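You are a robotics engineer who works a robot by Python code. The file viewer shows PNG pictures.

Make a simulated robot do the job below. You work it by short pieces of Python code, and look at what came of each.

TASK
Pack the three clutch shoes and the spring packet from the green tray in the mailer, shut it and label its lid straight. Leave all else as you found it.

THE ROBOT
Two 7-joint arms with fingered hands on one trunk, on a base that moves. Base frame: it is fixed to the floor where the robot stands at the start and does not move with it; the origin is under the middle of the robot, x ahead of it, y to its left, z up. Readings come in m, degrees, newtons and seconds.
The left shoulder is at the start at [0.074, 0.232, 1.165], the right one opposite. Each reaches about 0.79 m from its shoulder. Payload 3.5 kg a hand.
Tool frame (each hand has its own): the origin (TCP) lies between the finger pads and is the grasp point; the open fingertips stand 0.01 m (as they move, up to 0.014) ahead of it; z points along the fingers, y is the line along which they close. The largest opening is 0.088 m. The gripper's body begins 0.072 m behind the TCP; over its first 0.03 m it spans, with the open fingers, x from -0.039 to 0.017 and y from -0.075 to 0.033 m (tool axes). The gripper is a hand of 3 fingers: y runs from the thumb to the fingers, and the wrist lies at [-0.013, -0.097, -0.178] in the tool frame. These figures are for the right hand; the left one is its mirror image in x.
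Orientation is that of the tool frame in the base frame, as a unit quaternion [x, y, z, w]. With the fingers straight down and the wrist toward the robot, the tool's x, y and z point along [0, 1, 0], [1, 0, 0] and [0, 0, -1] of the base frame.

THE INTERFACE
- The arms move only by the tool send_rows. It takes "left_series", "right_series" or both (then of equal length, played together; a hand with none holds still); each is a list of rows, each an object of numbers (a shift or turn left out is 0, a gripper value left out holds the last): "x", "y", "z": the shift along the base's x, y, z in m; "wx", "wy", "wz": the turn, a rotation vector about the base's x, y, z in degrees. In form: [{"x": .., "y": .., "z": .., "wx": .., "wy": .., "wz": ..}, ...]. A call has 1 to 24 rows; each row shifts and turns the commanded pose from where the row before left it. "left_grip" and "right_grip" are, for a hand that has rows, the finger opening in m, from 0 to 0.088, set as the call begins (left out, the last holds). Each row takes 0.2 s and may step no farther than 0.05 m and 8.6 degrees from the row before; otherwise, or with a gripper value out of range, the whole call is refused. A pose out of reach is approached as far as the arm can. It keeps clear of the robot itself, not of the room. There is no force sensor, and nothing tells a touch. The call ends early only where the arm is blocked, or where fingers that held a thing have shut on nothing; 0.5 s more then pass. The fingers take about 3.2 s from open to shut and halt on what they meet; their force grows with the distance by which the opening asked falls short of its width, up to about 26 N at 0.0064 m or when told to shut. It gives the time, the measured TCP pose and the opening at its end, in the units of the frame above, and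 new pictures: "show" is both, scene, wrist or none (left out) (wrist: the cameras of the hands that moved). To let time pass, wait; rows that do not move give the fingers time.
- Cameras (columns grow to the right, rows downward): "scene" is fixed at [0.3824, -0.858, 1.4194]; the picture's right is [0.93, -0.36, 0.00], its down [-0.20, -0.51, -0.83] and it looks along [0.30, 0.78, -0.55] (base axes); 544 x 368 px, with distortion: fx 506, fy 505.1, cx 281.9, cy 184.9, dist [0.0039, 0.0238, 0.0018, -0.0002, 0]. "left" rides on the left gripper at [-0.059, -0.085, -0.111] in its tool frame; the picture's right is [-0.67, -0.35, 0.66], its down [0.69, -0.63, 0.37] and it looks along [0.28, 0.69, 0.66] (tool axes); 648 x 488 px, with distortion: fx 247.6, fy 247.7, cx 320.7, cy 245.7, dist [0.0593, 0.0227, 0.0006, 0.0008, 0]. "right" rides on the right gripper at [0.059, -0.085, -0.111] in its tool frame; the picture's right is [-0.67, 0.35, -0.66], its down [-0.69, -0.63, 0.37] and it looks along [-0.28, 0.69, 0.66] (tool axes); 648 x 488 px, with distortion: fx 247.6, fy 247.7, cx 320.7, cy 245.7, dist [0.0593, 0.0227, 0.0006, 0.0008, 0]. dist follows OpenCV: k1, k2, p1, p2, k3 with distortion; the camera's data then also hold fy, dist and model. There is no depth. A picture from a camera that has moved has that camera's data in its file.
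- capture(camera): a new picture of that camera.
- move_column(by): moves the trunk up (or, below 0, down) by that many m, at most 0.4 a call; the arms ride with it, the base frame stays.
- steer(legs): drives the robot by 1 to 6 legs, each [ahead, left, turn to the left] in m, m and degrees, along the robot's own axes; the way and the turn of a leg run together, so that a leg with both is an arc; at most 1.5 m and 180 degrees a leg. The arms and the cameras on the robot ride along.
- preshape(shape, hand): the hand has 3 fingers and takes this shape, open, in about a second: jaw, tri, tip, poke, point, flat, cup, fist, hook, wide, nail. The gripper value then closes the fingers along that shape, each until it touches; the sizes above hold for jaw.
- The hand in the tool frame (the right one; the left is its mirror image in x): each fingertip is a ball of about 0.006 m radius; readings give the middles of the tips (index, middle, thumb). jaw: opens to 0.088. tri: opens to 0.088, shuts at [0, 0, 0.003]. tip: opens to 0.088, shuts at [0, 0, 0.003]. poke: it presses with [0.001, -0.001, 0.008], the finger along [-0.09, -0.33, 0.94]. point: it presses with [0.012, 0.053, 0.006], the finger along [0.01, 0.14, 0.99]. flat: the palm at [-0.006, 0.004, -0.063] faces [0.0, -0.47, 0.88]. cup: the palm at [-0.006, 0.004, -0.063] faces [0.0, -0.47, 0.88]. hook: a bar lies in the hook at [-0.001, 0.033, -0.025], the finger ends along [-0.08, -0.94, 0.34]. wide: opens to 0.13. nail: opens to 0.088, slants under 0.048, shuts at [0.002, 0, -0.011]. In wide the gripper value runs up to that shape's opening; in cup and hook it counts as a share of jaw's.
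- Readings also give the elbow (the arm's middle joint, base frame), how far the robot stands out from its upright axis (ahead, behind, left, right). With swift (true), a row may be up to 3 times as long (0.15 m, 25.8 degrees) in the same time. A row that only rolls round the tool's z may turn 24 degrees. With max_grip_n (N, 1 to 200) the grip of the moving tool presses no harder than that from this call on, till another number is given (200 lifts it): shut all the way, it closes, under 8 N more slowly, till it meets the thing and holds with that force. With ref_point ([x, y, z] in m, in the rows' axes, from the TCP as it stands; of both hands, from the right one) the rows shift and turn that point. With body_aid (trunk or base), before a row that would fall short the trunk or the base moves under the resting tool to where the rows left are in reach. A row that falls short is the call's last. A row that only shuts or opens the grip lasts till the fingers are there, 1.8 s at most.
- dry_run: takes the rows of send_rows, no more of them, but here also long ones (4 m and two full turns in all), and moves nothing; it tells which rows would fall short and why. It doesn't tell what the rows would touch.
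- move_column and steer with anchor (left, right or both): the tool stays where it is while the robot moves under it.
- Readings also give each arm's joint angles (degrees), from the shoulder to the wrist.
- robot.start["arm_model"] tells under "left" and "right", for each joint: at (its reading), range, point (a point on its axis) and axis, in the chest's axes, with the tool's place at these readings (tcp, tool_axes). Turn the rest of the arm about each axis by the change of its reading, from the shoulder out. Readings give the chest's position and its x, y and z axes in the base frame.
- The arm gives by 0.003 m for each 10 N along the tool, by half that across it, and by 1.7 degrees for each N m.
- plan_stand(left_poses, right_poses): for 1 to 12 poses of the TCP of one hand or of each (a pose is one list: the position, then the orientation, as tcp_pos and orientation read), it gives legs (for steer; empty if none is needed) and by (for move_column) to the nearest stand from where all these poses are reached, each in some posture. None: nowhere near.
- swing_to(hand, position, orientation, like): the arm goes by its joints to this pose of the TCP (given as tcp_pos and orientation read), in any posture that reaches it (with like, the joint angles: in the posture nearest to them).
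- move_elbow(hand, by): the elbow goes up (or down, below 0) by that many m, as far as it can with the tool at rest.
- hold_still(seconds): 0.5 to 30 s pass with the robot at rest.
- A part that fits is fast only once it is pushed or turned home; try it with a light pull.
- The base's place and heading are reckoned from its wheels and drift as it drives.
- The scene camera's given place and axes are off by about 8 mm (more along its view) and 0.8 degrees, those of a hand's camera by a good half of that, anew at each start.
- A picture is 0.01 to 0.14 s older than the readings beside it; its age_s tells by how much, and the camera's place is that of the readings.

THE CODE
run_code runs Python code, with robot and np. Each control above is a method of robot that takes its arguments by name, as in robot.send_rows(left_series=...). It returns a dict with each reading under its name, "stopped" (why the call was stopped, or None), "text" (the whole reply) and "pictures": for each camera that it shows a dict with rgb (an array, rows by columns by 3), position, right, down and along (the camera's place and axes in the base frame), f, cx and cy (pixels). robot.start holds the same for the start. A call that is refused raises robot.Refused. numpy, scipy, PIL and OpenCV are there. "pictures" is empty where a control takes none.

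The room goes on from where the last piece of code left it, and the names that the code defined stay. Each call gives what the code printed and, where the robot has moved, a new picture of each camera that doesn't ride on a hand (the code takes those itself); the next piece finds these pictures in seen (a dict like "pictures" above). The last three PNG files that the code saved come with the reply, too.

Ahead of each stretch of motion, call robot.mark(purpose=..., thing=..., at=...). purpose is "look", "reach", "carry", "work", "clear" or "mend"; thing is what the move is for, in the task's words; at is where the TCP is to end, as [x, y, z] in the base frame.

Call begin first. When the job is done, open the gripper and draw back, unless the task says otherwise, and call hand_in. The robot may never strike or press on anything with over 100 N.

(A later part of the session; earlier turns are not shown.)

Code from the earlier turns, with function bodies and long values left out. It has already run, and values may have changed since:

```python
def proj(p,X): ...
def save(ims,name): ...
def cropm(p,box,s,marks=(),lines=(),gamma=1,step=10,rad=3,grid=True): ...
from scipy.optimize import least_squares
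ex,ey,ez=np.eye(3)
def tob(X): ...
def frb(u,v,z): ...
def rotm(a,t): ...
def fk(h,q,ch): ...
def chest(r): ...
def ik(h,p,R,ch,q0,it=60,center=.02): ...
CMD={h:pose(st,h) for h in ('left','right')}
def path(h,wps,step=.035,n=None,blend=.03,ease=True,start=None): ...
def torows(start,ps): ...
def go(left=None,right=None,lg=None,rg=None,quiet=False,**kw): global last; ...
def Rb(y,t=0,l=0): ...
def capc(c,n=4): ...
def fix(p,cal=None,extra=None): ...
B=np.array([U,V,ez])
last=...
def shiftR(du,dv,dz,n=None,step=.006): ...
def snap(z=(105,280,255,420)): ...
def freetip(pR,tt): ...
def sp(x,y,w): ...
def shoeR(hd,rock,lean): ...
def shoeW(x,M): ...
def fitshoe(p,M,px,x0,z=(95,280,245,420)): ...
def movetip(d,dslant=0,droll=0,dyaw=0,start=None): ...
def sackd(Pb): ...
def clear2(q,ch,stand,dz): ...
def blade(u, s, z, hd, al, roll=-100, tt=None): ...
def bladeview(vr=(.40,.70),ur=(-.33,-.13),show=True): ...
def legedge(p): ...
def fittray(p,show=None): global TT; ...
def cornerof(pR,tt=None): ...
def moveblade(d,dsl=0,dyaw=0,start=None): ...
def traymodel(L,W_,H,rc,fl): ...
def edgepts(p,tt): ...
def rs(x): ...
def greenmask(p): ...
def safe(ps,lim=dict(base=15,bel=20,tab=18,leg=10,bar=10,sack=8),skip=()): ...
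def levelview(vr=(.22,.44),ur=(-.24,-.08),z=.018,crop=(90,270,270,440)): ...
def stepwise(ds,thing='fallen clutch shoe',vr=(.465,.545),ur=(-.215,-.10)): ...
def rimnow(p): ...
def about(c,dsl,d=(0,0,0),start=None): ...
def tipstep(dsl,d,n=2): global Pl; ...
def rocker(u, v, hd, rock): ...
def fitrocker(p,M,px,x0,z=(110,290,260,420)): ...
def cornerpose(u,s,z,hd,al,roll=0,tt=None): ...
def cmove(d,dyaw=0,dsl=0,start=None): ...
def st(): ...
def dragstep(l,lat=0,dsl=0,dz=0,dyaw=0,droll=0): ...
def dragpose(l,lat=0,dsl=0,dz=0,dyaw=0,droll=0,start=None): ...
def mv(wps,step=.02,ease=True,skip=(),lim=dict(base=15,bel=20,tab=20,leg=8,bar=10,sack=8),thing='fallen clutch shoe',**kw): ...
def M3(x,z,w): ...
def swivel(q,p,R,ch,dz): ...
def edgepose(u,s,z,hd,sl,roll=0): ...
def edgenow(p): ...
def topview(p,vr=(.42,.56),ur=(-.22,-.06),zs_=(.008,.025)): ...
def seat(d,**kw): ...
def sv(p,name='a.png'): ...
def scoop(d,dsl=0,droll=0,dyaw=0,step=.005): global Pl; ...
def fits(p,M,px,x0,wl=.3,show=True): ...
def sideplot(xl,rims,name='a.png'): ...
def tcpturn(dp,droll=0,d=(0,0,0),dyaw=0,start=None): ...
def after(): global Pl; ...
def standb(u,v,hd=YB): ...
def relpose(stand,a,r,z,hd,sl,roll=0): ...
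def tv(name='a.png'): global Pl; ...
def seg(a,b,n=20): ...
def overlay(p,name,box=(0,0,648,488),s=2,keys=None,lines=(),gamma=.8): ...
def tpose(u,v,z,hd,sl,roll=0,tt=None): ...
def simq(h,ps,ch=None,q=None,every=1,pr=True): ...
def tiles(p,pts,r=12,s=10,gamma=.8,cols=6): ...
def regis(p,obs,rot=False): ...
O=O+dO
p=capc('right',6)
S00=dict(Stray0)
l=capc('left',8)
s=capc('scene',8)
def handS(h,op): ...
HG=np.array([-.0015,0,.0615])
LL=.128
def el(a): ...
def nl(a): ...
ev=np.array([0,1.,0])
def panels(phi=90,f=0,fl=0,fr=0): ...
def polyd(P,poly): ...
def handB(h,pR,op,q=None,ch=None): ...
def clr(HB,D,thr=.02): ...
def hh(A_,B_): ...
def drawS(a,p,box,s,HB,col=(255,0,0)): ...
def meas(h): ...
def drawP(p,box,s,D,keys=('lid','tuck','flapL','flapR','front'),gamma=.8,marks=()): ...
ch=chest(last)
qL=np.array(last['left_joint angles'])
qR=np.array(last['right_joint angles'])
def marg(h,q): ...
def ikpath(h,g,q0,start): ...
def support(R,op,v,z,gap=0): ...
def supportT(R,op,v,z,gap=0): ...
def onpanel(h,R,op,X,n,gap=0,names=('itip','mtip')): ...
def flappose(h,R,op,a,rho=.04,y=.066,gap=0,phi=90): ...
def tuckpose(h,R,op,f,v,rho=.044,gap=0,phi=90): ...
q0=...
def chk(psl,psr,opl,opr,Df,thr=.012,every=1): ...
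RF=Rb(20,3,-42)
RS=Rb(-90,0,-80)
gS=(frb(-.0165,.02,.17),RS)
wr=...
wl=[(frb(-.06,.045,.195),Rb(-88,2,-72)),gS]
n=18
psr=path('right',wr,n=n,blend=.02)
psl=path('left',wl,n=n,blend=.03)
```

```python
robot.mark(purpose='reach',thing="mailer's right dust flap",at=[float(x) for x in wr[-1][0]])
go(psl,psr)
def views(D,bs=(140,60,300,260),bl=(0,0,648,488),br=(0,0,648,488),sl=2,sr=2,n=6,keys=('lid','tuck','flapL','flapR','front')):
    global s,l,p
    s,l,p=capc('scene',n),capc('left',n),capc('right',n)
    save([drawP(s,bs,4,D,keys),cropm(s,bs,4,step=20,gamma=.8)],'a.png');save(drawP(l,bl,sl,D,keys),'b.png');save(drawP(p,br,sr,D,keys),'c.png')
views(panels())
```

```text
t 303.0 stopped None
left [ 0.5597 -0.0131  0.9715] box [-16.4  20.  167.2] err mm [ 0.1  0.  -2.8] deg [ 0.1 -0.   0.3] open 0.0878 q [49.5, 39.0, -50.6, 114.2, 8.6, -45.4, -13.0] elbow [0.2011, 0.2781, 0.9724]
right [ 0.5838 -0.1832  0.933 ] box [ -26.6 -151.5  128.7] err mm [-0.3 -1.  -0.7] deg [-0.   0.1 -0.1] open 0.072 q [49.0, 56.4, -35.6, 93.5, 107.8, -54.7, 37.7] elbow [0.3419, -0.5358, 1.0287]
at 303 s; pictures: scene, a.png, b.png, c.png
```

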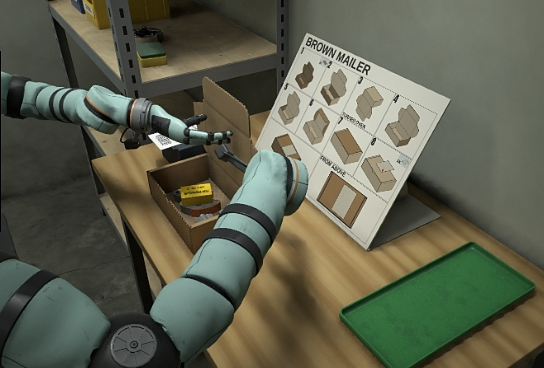

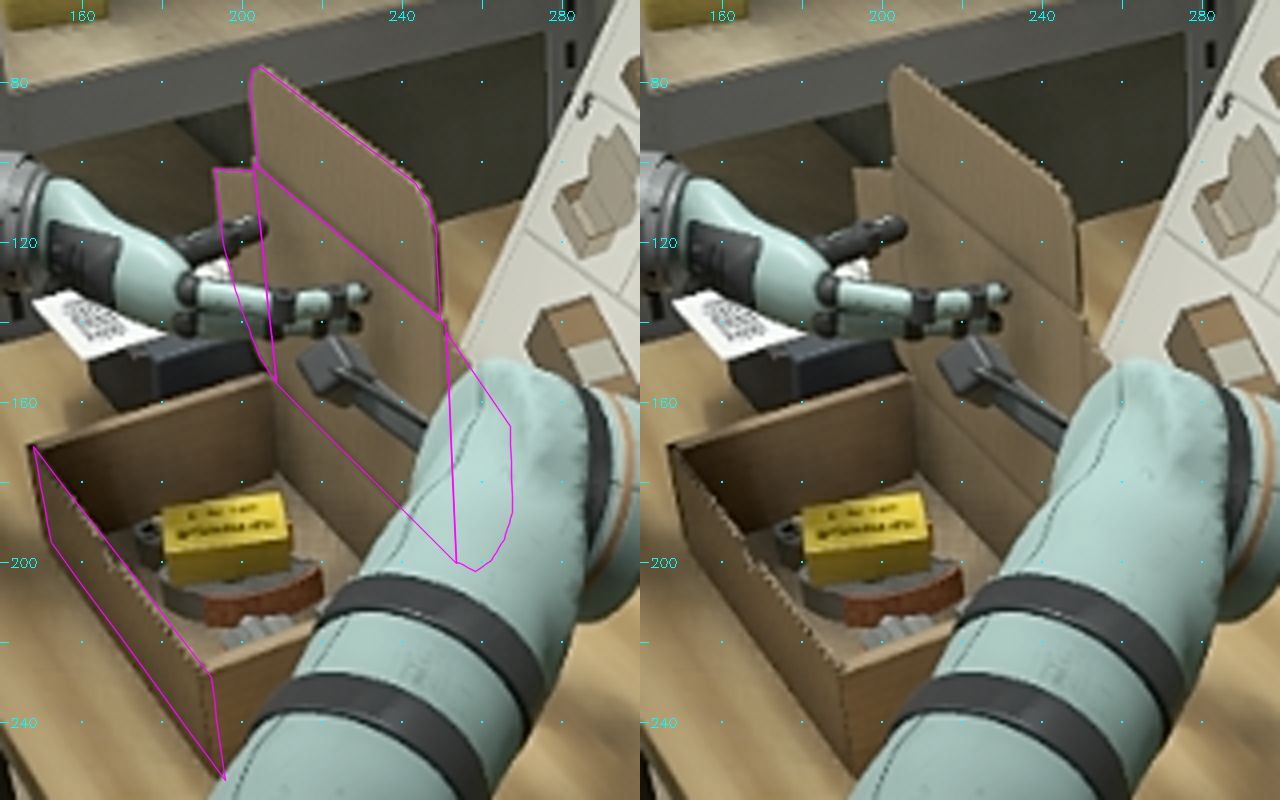

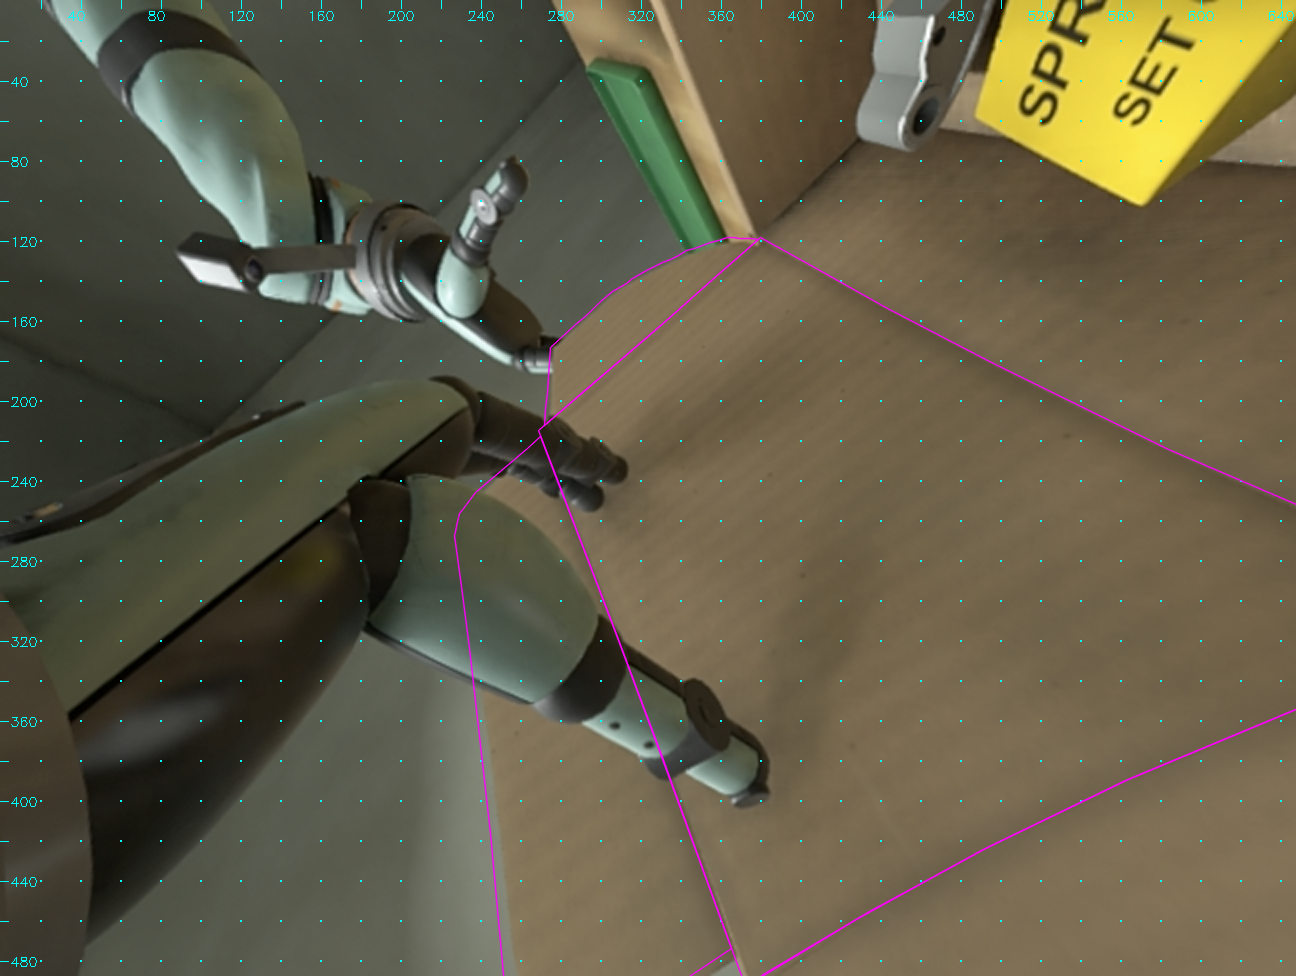

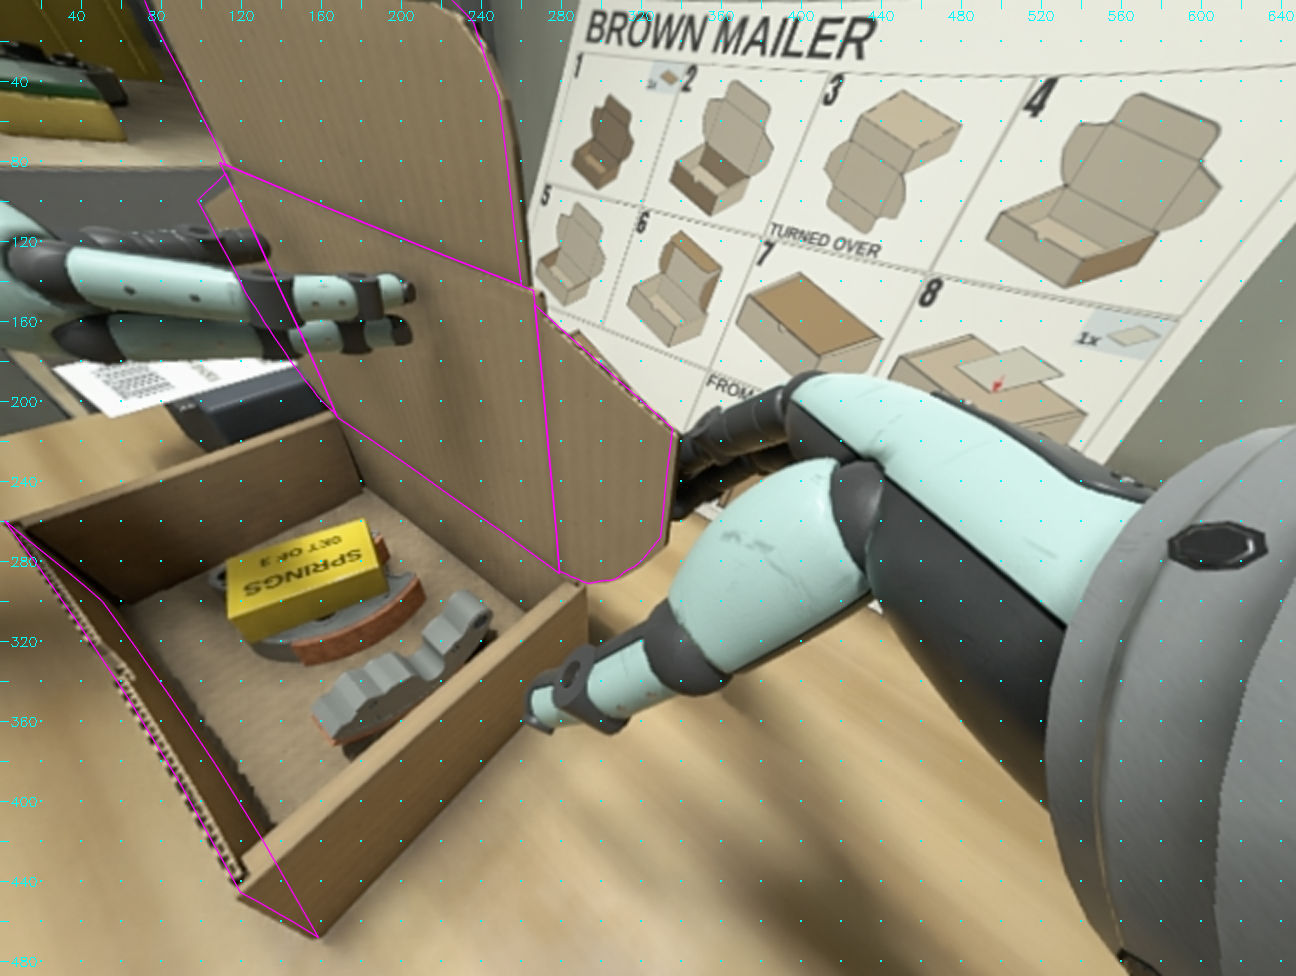

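```python
As=[0,12,27,42,57,72,86,99,108]
psr=[flappose('right',RF,.072,a) for a in As];gS=(frb(-.0145,.02,.171),RS);psl=[gS]*len(As)
assert chk(psl,psr,.088,.072,lambda i:panels(90,0,0,As[i]),thr=-.001)
robot.mark(purpose='work',thing="mailer's right dust flap",at=[float(x) for x in psr[-1][0]])
go(psl,psr);views(panels(90,0,0,108),bl=(100,0,500,300),sl=3,br=(0,0,480,488))
```

```text
8 L {} R {} hh (54, 'i1', 'i0') 0.0
[ 50.  39. -50. 113.  10. -45. -14.] [ 45.  58. -37. 109.  94. -51.  53.]
every row is in reach
t 305.3 stopped None
left [ 0.5606 -0.0137  0.9739] box [-15.6  19.3 169.6] err mm [-0.9 -0.9 -1.4] deg [ 0.  -0.   0.1] open 0.088 q [49.9, 39.1, -50.6, 113.8, 8.9, -45.0, -13.1] elbow [0.2036, 0.277, 0.9757]
right [ 0.5203 -0.1554  0.9336] box [ -83.3 -111.6  129.3] err mm [ 0.2 -2.4 -0.1] deg [-0.   0.1 -0.5] open 0.0704 q [45.6, 59.3, -38.2, 109.8, 92.4, -49.6, 55.2] elbow [0.3286, -0.5529, 1.0301]
at 306 s; pictures: scene, a.png, b.png, c.png
```

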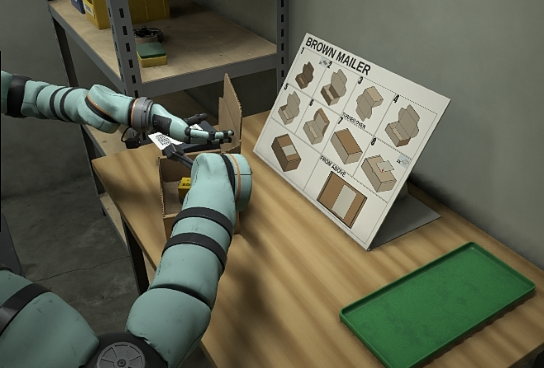

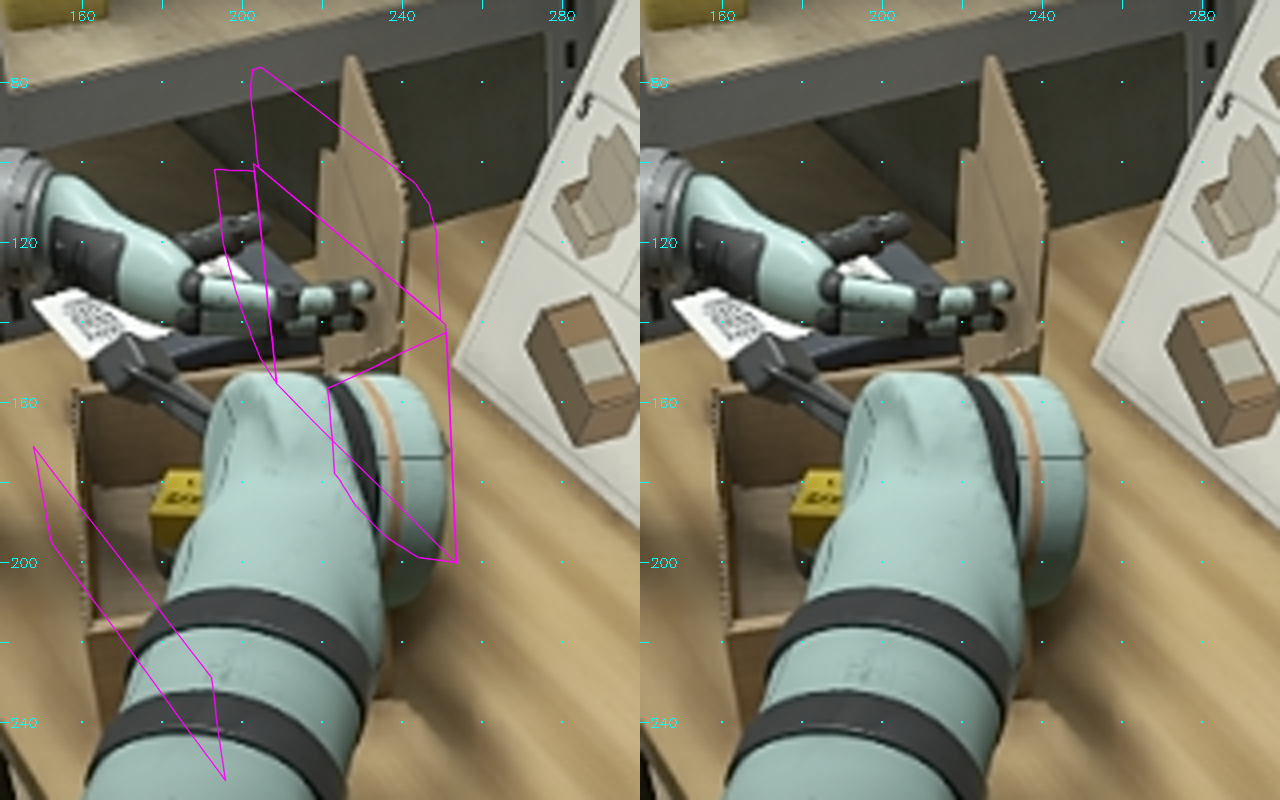

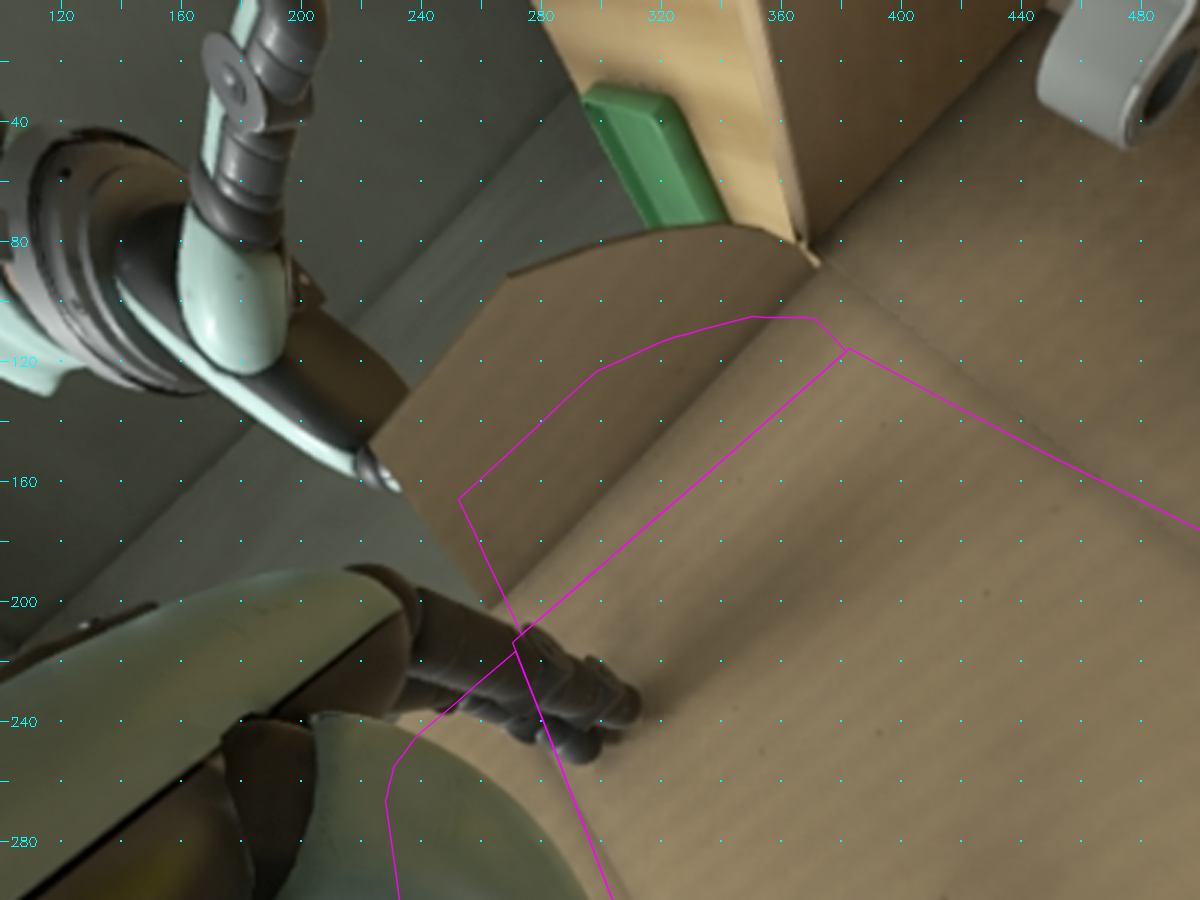

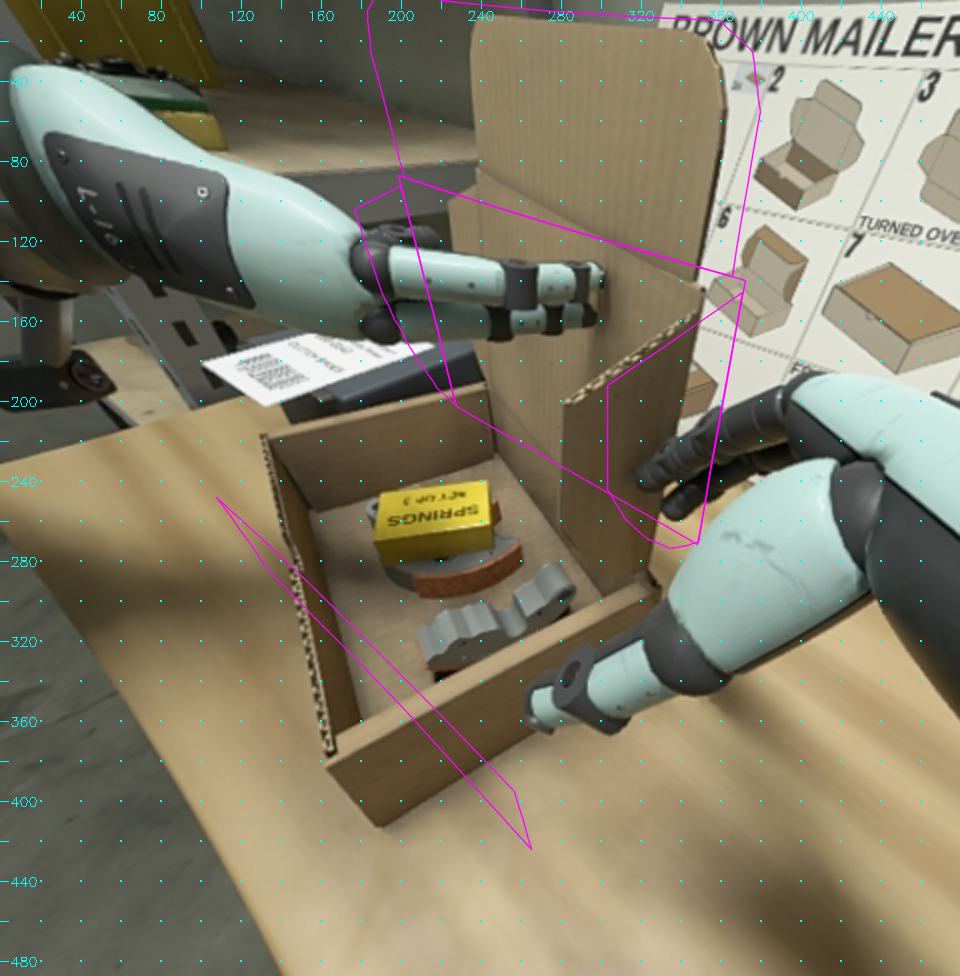

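```python
save([cropm(x,(135,105,265,185),6,step=10,gamma=.8) for x in (S00,s)],'a.png')
save(cropm(p,(110,130,370,430),4,step=10,gamma=.8),'b.png')
save(cropm(s,(150,60,260,260),5,step=10,gamma=.8),'c.png')
```

```text
at 306 s; pictures: a.png, b.png, c.png
```

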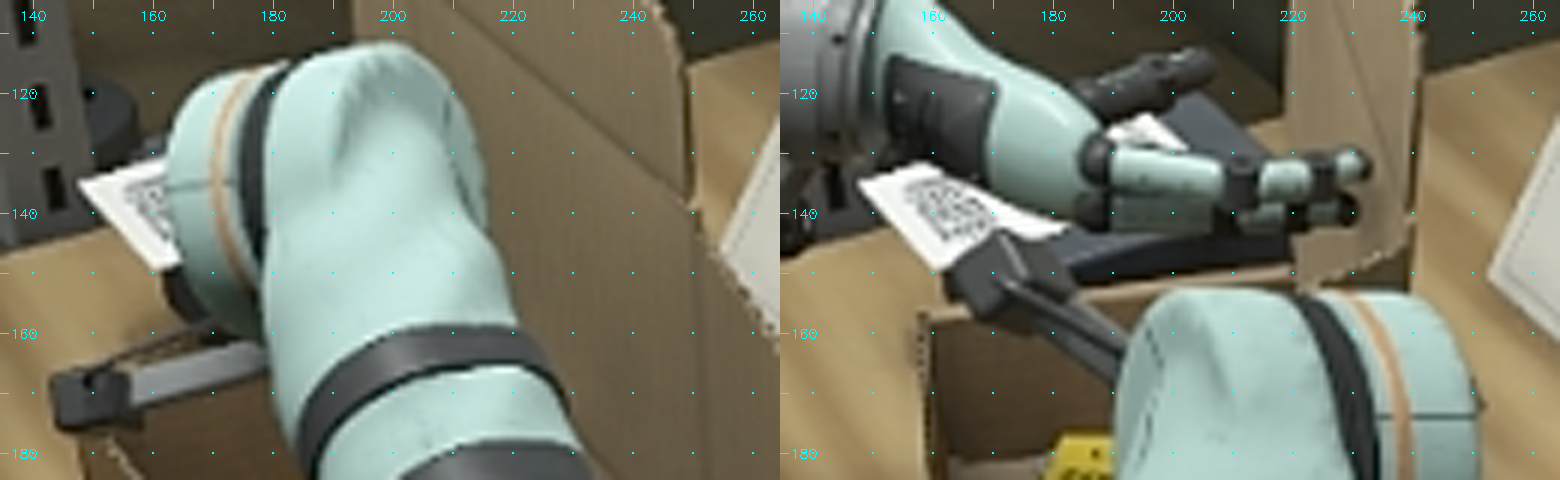

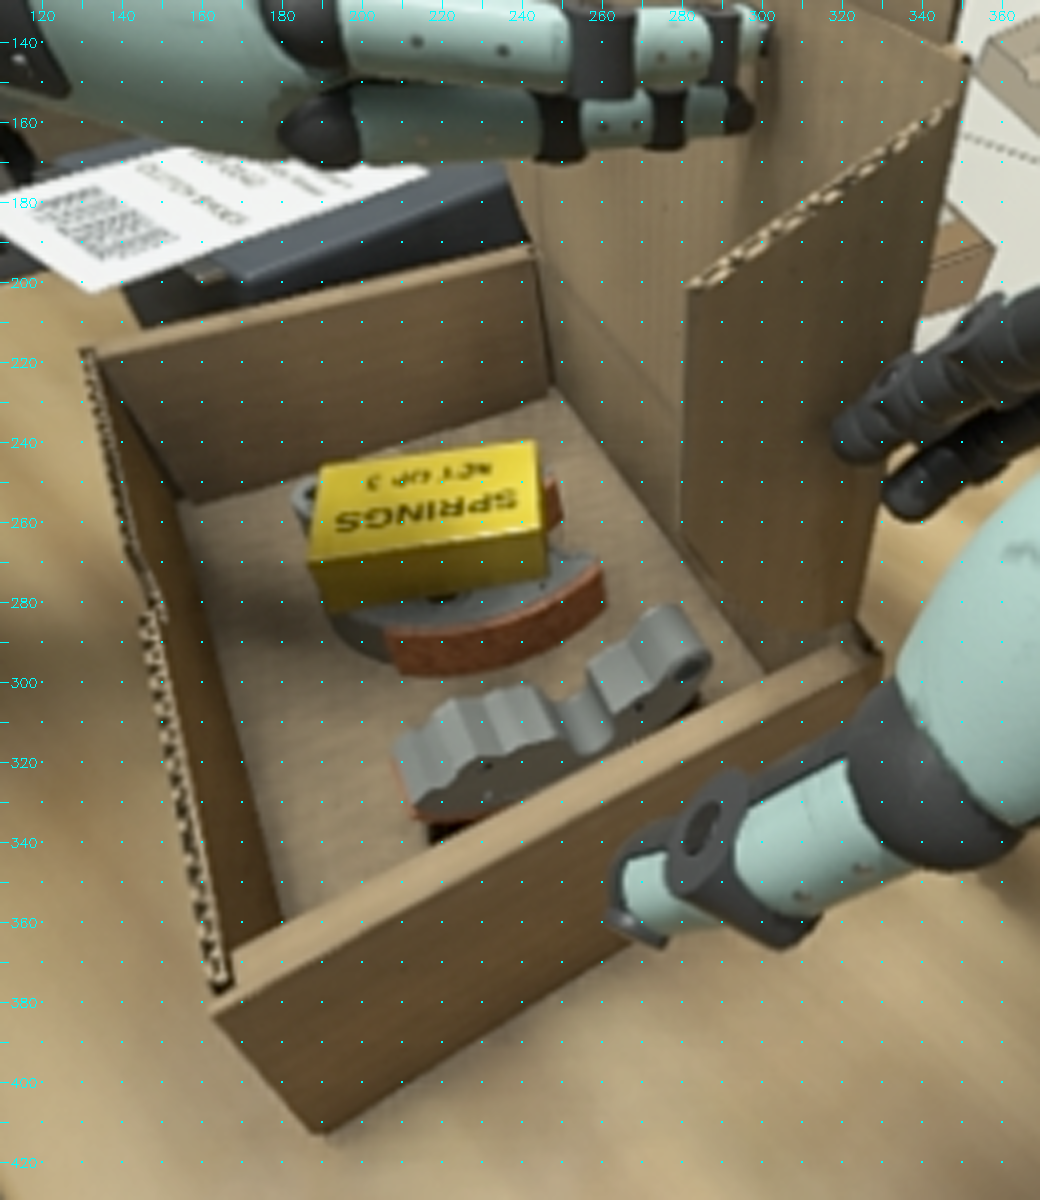

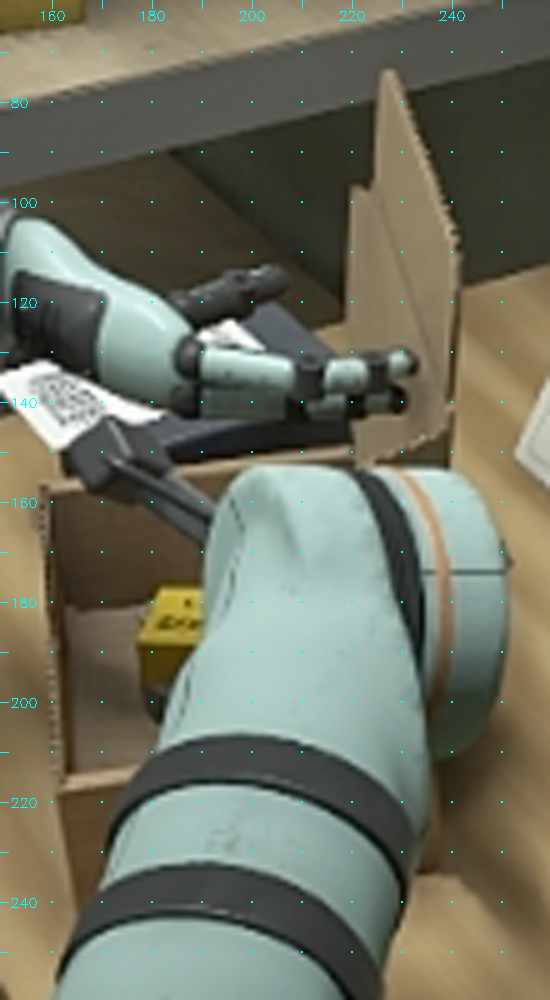

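```python
BS=dict(du=0,dv=0,yaw=0,phi=90,f=0,fl=0,fr=108)
def bx(X,b=None):
    b=b or BS;return np.array(X)@rotm(ez,np.radians(b['yaw'])).T+[b['du'],b['dv'],0]
def PAN(b=None,**kw):
    b=dict(b or BS,**kw);return {k:bx(v,b) for k,v in panels(b['phi'],b['f'],b['fl'],b['fr']).items()}
KF={'FRt':(-.133,-.11,.0612),'FRb':(-.133,-.11,0),'FLt':(-.133,.11,.0612),'FLb':(-.133,.11,0),'BRt':(0,-.11,.0612),'BRb':(0,-.11,0),'BLt':(0,.11,.0612),'BLb':(0,.11,0),'BLf':(-.003,.1005,.0028),'FLf':(-.13,.1005,.0028),'BRf':(-.003,-.1005,.0028),'FRf':(-.13,-.1005,.0028)}
def kp(k,b):
    if k in KF: return bx(KF[k],b)
    return PAN(b)[k[0]][k[1]]
def fitbox(obs,free,camfree=.0015):
    global BS
    fs=[fix(p_) for p_,_ in obs];nf=len(free)
    def rs(x):
        b=dict(BS,**dict(zip(free,x)));out=[]
        for i,(f_,(p_,o)) in enumerate(zip(fs,obs)):
            d=x[nf+3*i:nf+3*i+3];out+=[(proj(f_,(np.array([kp(k,b) for k in o])+d)@B+O)-np.array(list(o.values()))).ravel(),d/(camfree if p_['cam']!='scene' else .0005)*.6]
        return np.concatenate(out)
    s_=least_squares(rs,np.r_[[BS[k] for k in free],np.zeros(3*len(obs))],x_scale=[.001 if k in('du','dv') else 1 for k in free]+[.001]*(3*len(obs)))
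    BS=dict(BS,**{k:float(round(v,4)) for k,v in zip(free,s_.x)});print(BS,(s_.x[nf:]*1000).round(1),s_.fun.round(1))
fitbox([(p,{'FRt':(163,384),'FRb':(189.5,413.5),'FLt':(130.5,216.5),'BRt':(329.5,293),'BLf':(247.5,226),'FLf':(155.5,256.5),('flapR',5):(281.7,201),('flapR',4):(279.5,265),('lid',3):(351,143.5)}),
        (l,{('flapR',5):(222.5,147),('flapR',4):(269,91.5),('flapR',6):(264,202),('flapR',0):(372,88)}),
        (s,{'FLt':(158,156.5),'FRt':(160.7,218),('flapL',5):(220,96.5),'BRb':(237.5,234)})],['du','dv','yaw','phi','fr'])
views(PAN(),bl=(100,0,500,300),sl=3,br=(0,0,480,488))
print(clr(handB('right',meas('right'),.072),PAN()),clr(handB('left',meas('left'),.088),PAN()))
```

```text
{'du': -0.0025, 'dv': 0.0042, 'yaw': -18.6231, 'phi': 96.0725, 'f': 0, 'fl': 0, 'fr': 76.3396} [ 0.3 -0.8  1.3  5.3 -1.7  0.  -0.6  0.3  0.2] [-0.3 -0.3 -0.1  1.4 -0.2 -1.6  0.9  1.6  1.7  0.5 -0.4 -1.6  0.8  1.2
  0.2 -3.2 -1.7  1.1  0.1 -0.3  0.5  1.5 -1.6 -2.5  2.1 -1.1  0.6  1.8
 -1.3  2.1 -0.7  0.  -0.1 -0.   2.2  0.6 -1.7  0.5  1.1 -0.7 -0.7  0.3
  0.2]
{'lid': (8, 'i1'), 'flapR': (-2, 'itip')} {'lid': (0, 'mtip'), 'tuck': (7, 'mtip')}
at 306 s; pictures: a.png, b.png, c.png
```

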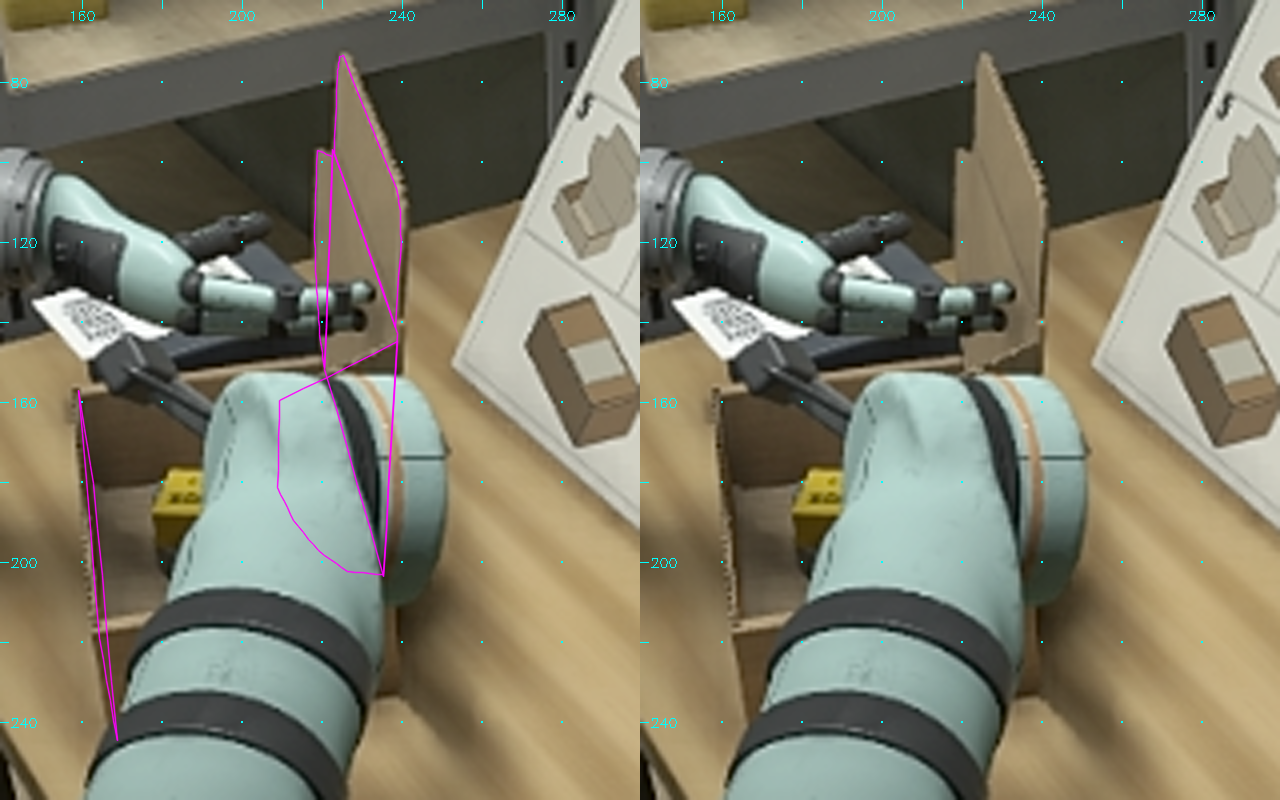

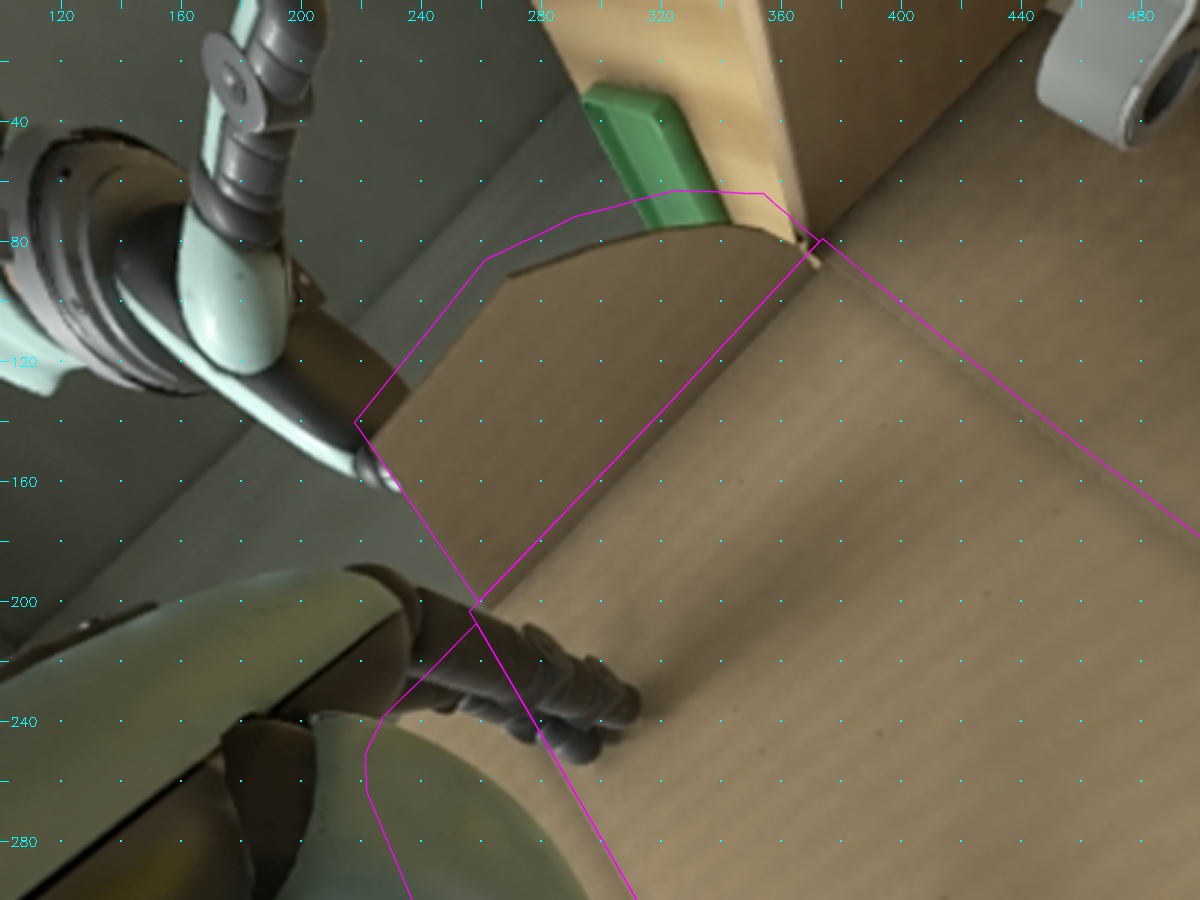

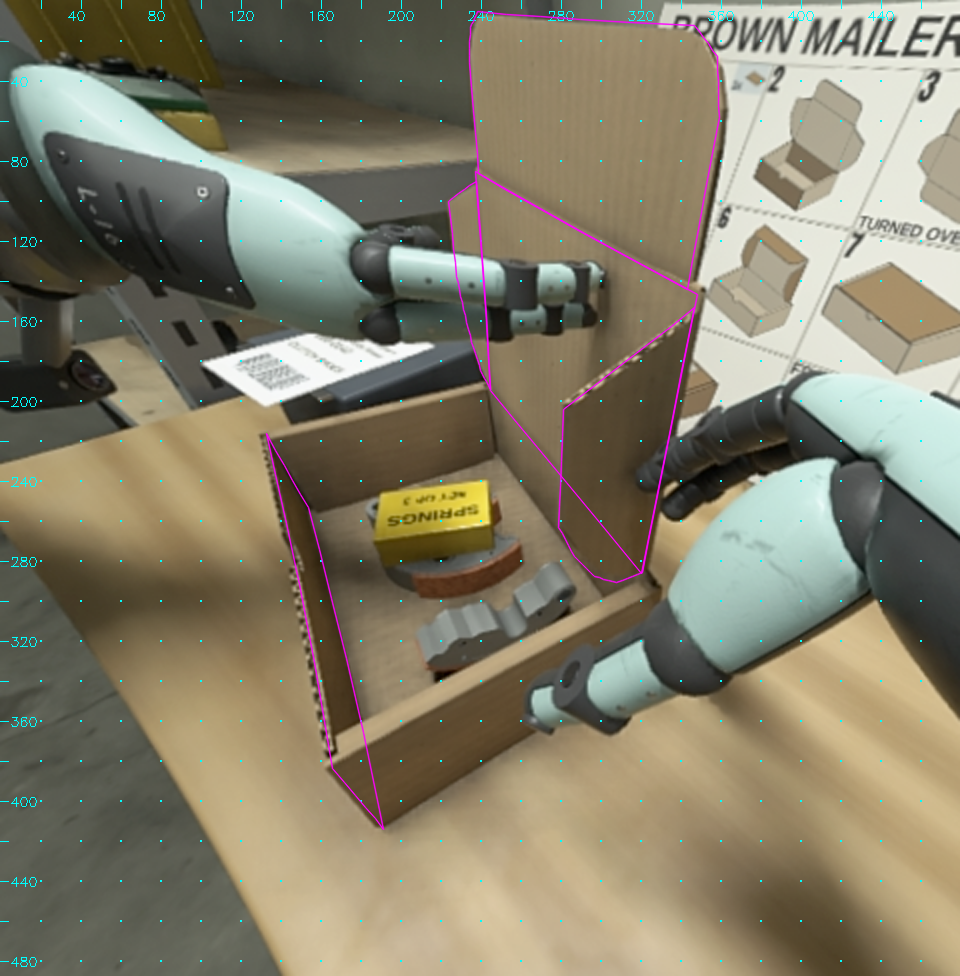

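```python
def bn(n): return rotm(ez,np.radians(BS['yaw']))@n
def flappose(h,R,op,a,rho=.04,y=.066,gap=0,phi=None):
    phi=BS['phi'] if phi is None else phi
    sg=1 if h=='left' else -1;ar=np.radians(a);d=sg*ev*np.cos(ar)-nl(phi)*np.sin(ar);n=sg*ev*np.sin(ar)+nl(phi)*np.cos(ar)
    return onpanel(h,R,op,bx(HG+sg*ev*.097+d*rho+el(phi)*y),bn(n),gap)
def tuckpose(h,R,op,f,v,rho=.044,gap=0,phi=None):
    phi=BS['phi'] if phi is None else phi
    return onpanel(h,R,op,bx(HG+el(phi)*LL+el(phi-f)*rho+ev*v),bn(nl(phi-f)),gap)
RF2=Rb(10,5,-42)
psr=[flappose('right',Rb(17,4,-42),.072,74,rho=.02,gap=.001,y=.068),flappose('right',Rb(13,4,-42),.072,66,rho=.031,y=.069),flappose('right',RF2,.072,56,rho=.041,y=.07)]
assert chk(None,psr,.088,.072,PAN(),thr=.012)
robot.mark(purpose='mend',thing="mailer's right dust flap",at=[float(x) for x in psr[-1][0]])
go(None,psr);views(PAN(),bl=(100,0,500,300),sl=3,br=(0,0,480,488))
```

```text
0 L {'lid': (0, 'mtip'), 'tuck': (5, 'mtip')} R {'flapR': (2, 'itip')} hh (59, 'i2', 'itip') 0.0
1 L {'lid': (0, 'mtip'), 'tuck': (5, 'mtip')} R {'flapR': (6, 'itip')} hh (62, 'i2', 'itip') 0.0
2 L {'lid': (0, 'mtip'), 'tuck': (5, 'mtip')} R {} hh (69, 'i2', 'itip') 0.0
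[ 50.  39. -51. 113.   9. -44. -13.] [ 39.  62. -35. 121.  71. -50.  80.]
every row is in reach
t 307.6 stopped None
right [ 0.4994 -0.1668  0.9379] box [-106.  -118.6  133.6] err mm [-0.4 -0.3 -1.2] deg [-0.1  0.2 -0.4] open 0.0724 q [39.1, 63.0, -35.7, 122.6, 69.5, -49.6, 81.9] elbow [0.306, -0.5759, 1.0289]
at 308 s; pictures: scene, a.png, b.png, c.png
```

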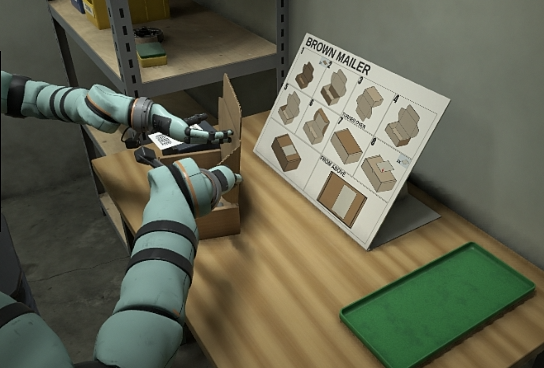

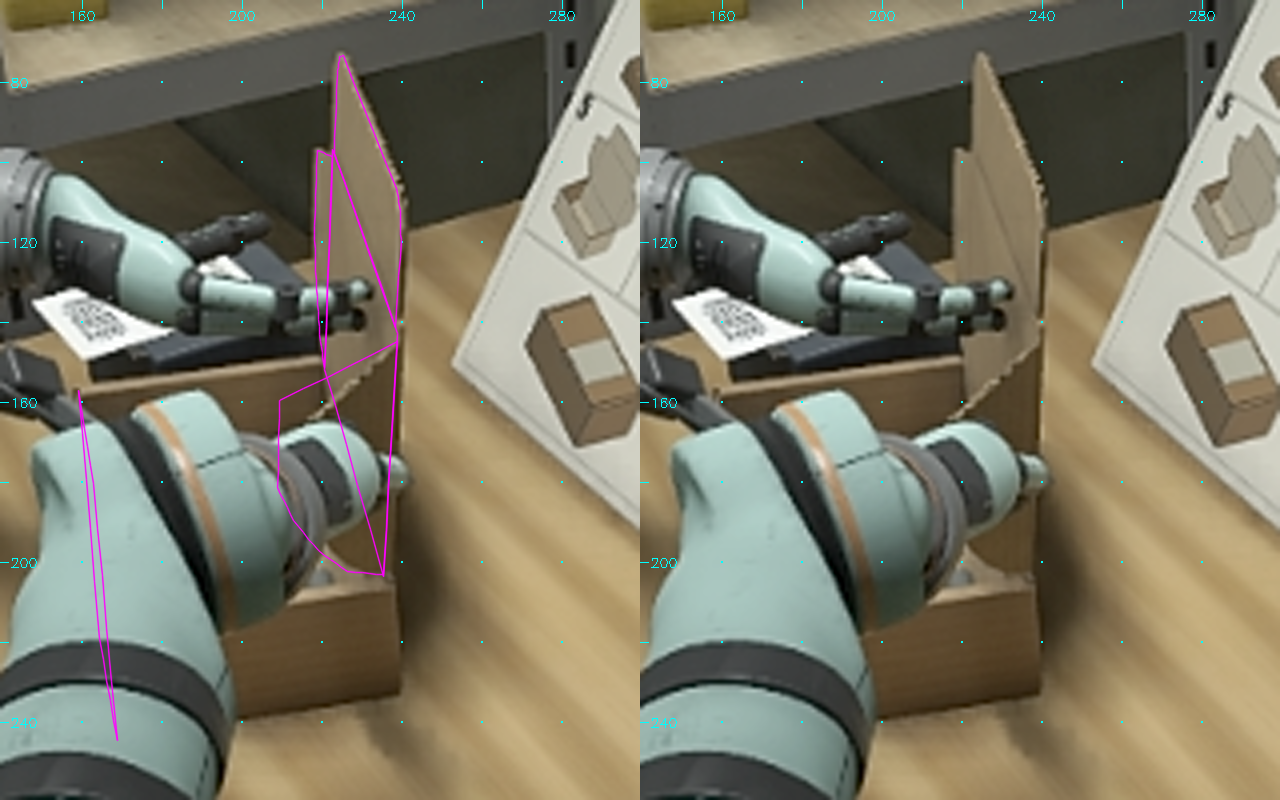

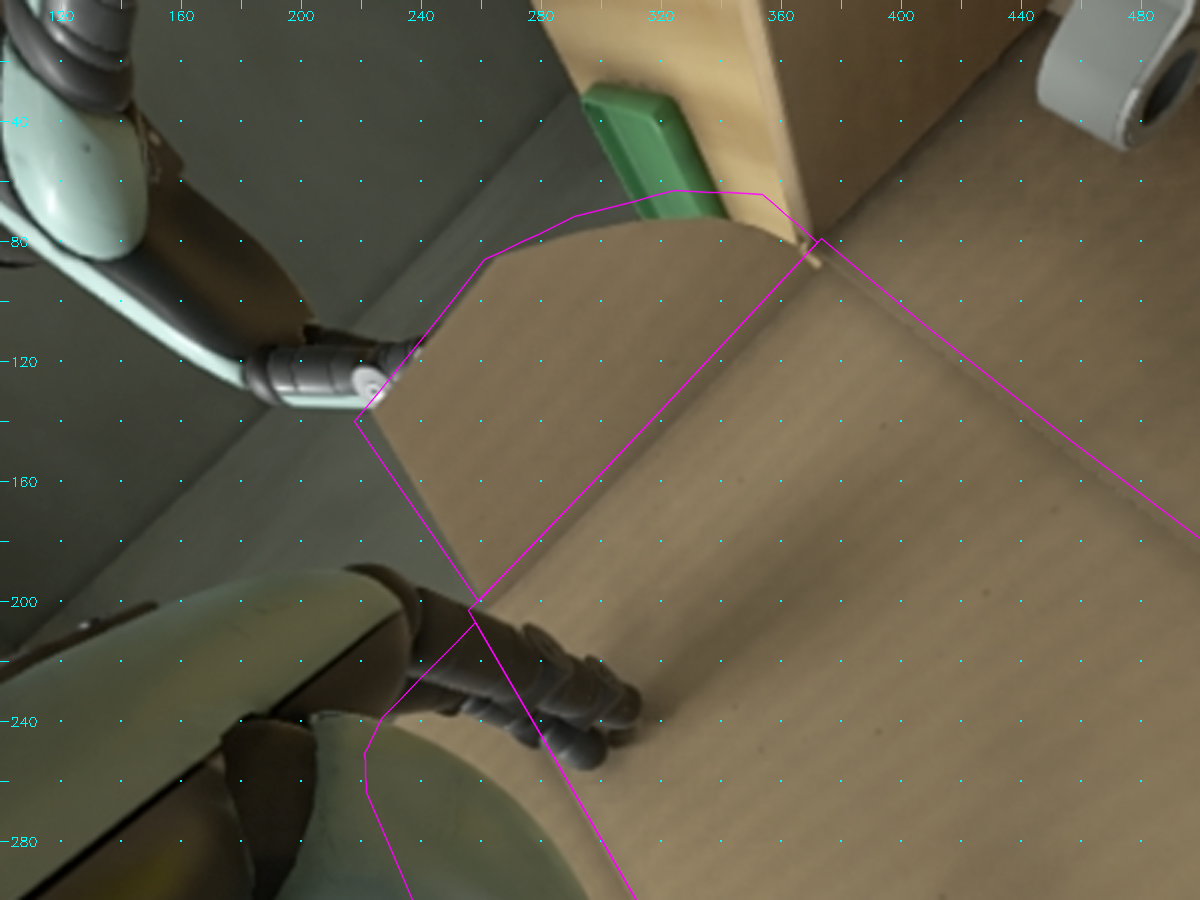

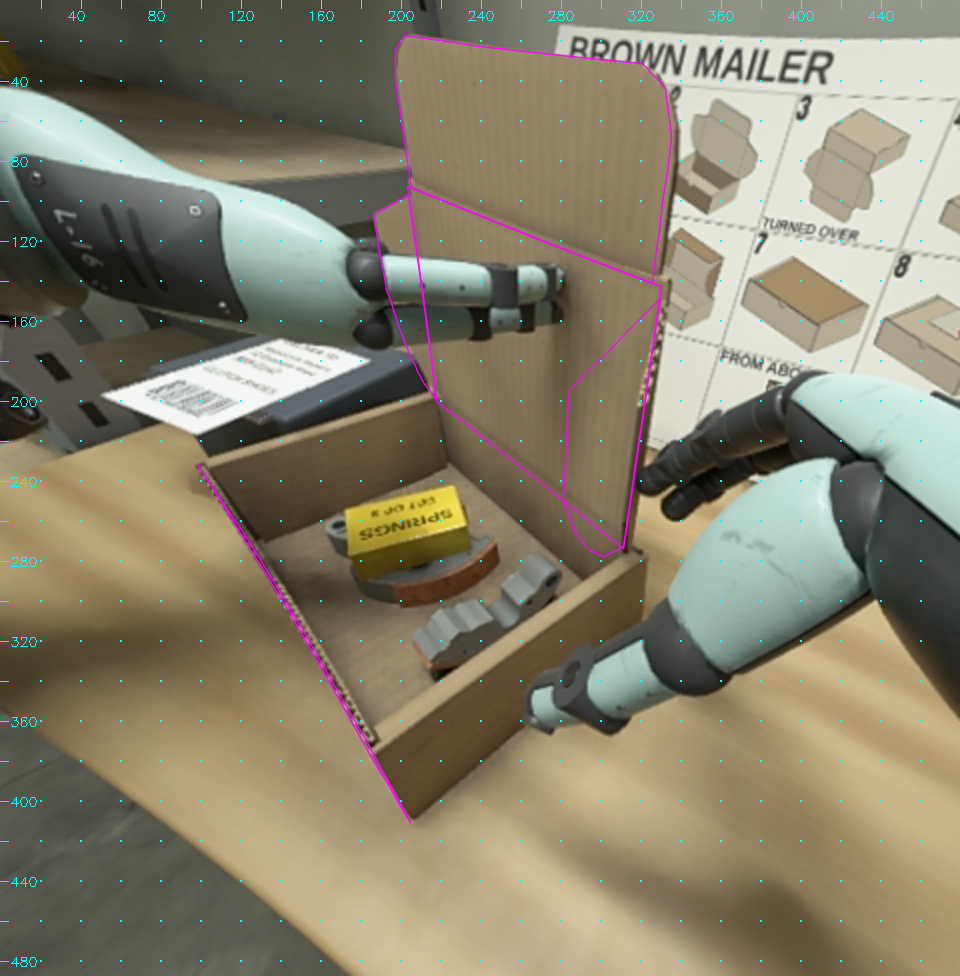

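```python
save(cropm(p,(290,130,370,290),7,step=10,gamma=.7),'a.png')
save(cropm(s,(195,125,255,245),8,step=10,gamma=.7),'b.png');print(last['right_fingertips'],last['left_fingertips'])
for a in (50,53,56,59): print(a,proj(fix(p),PAN(fr=a)['flapR'][[4,5,6]]@B+O).round(1).tolist(),clr(handB('right',meas('right'),.072),PAN(fr=a)))
```

```text
[[0.0037, 0.04, 0.0039], [-0.0099, 0.0411, 0.0042], [0.0006, -0.0428, 0.0035]] [[-0.0049, 0.0496, 0.0022], [0.0092, 0.0488, 0.0031], [-0.0005, -0.0498, 0.0005]]
50 [[311.9, 259.6], [319.8, 204.0], [329.4, 148.4]] {'flapR': (-4, 'itip')}
53 [[308.1, 258.9], [315.4, 203.3], [329.4, 148.4]] {'flapR': (-2, 'itip')}
56 [[304.3, 258.1], [311.0, 202.4], [329.4, 148.4]] {'flapR': (0, 'itip')}
59 [[300.6, 257.2], [306.6, 201.5], [329.4, 148.4]] {'flapR': (3, 'itip')}
at 308 s; pictures: a.png, b.png
```

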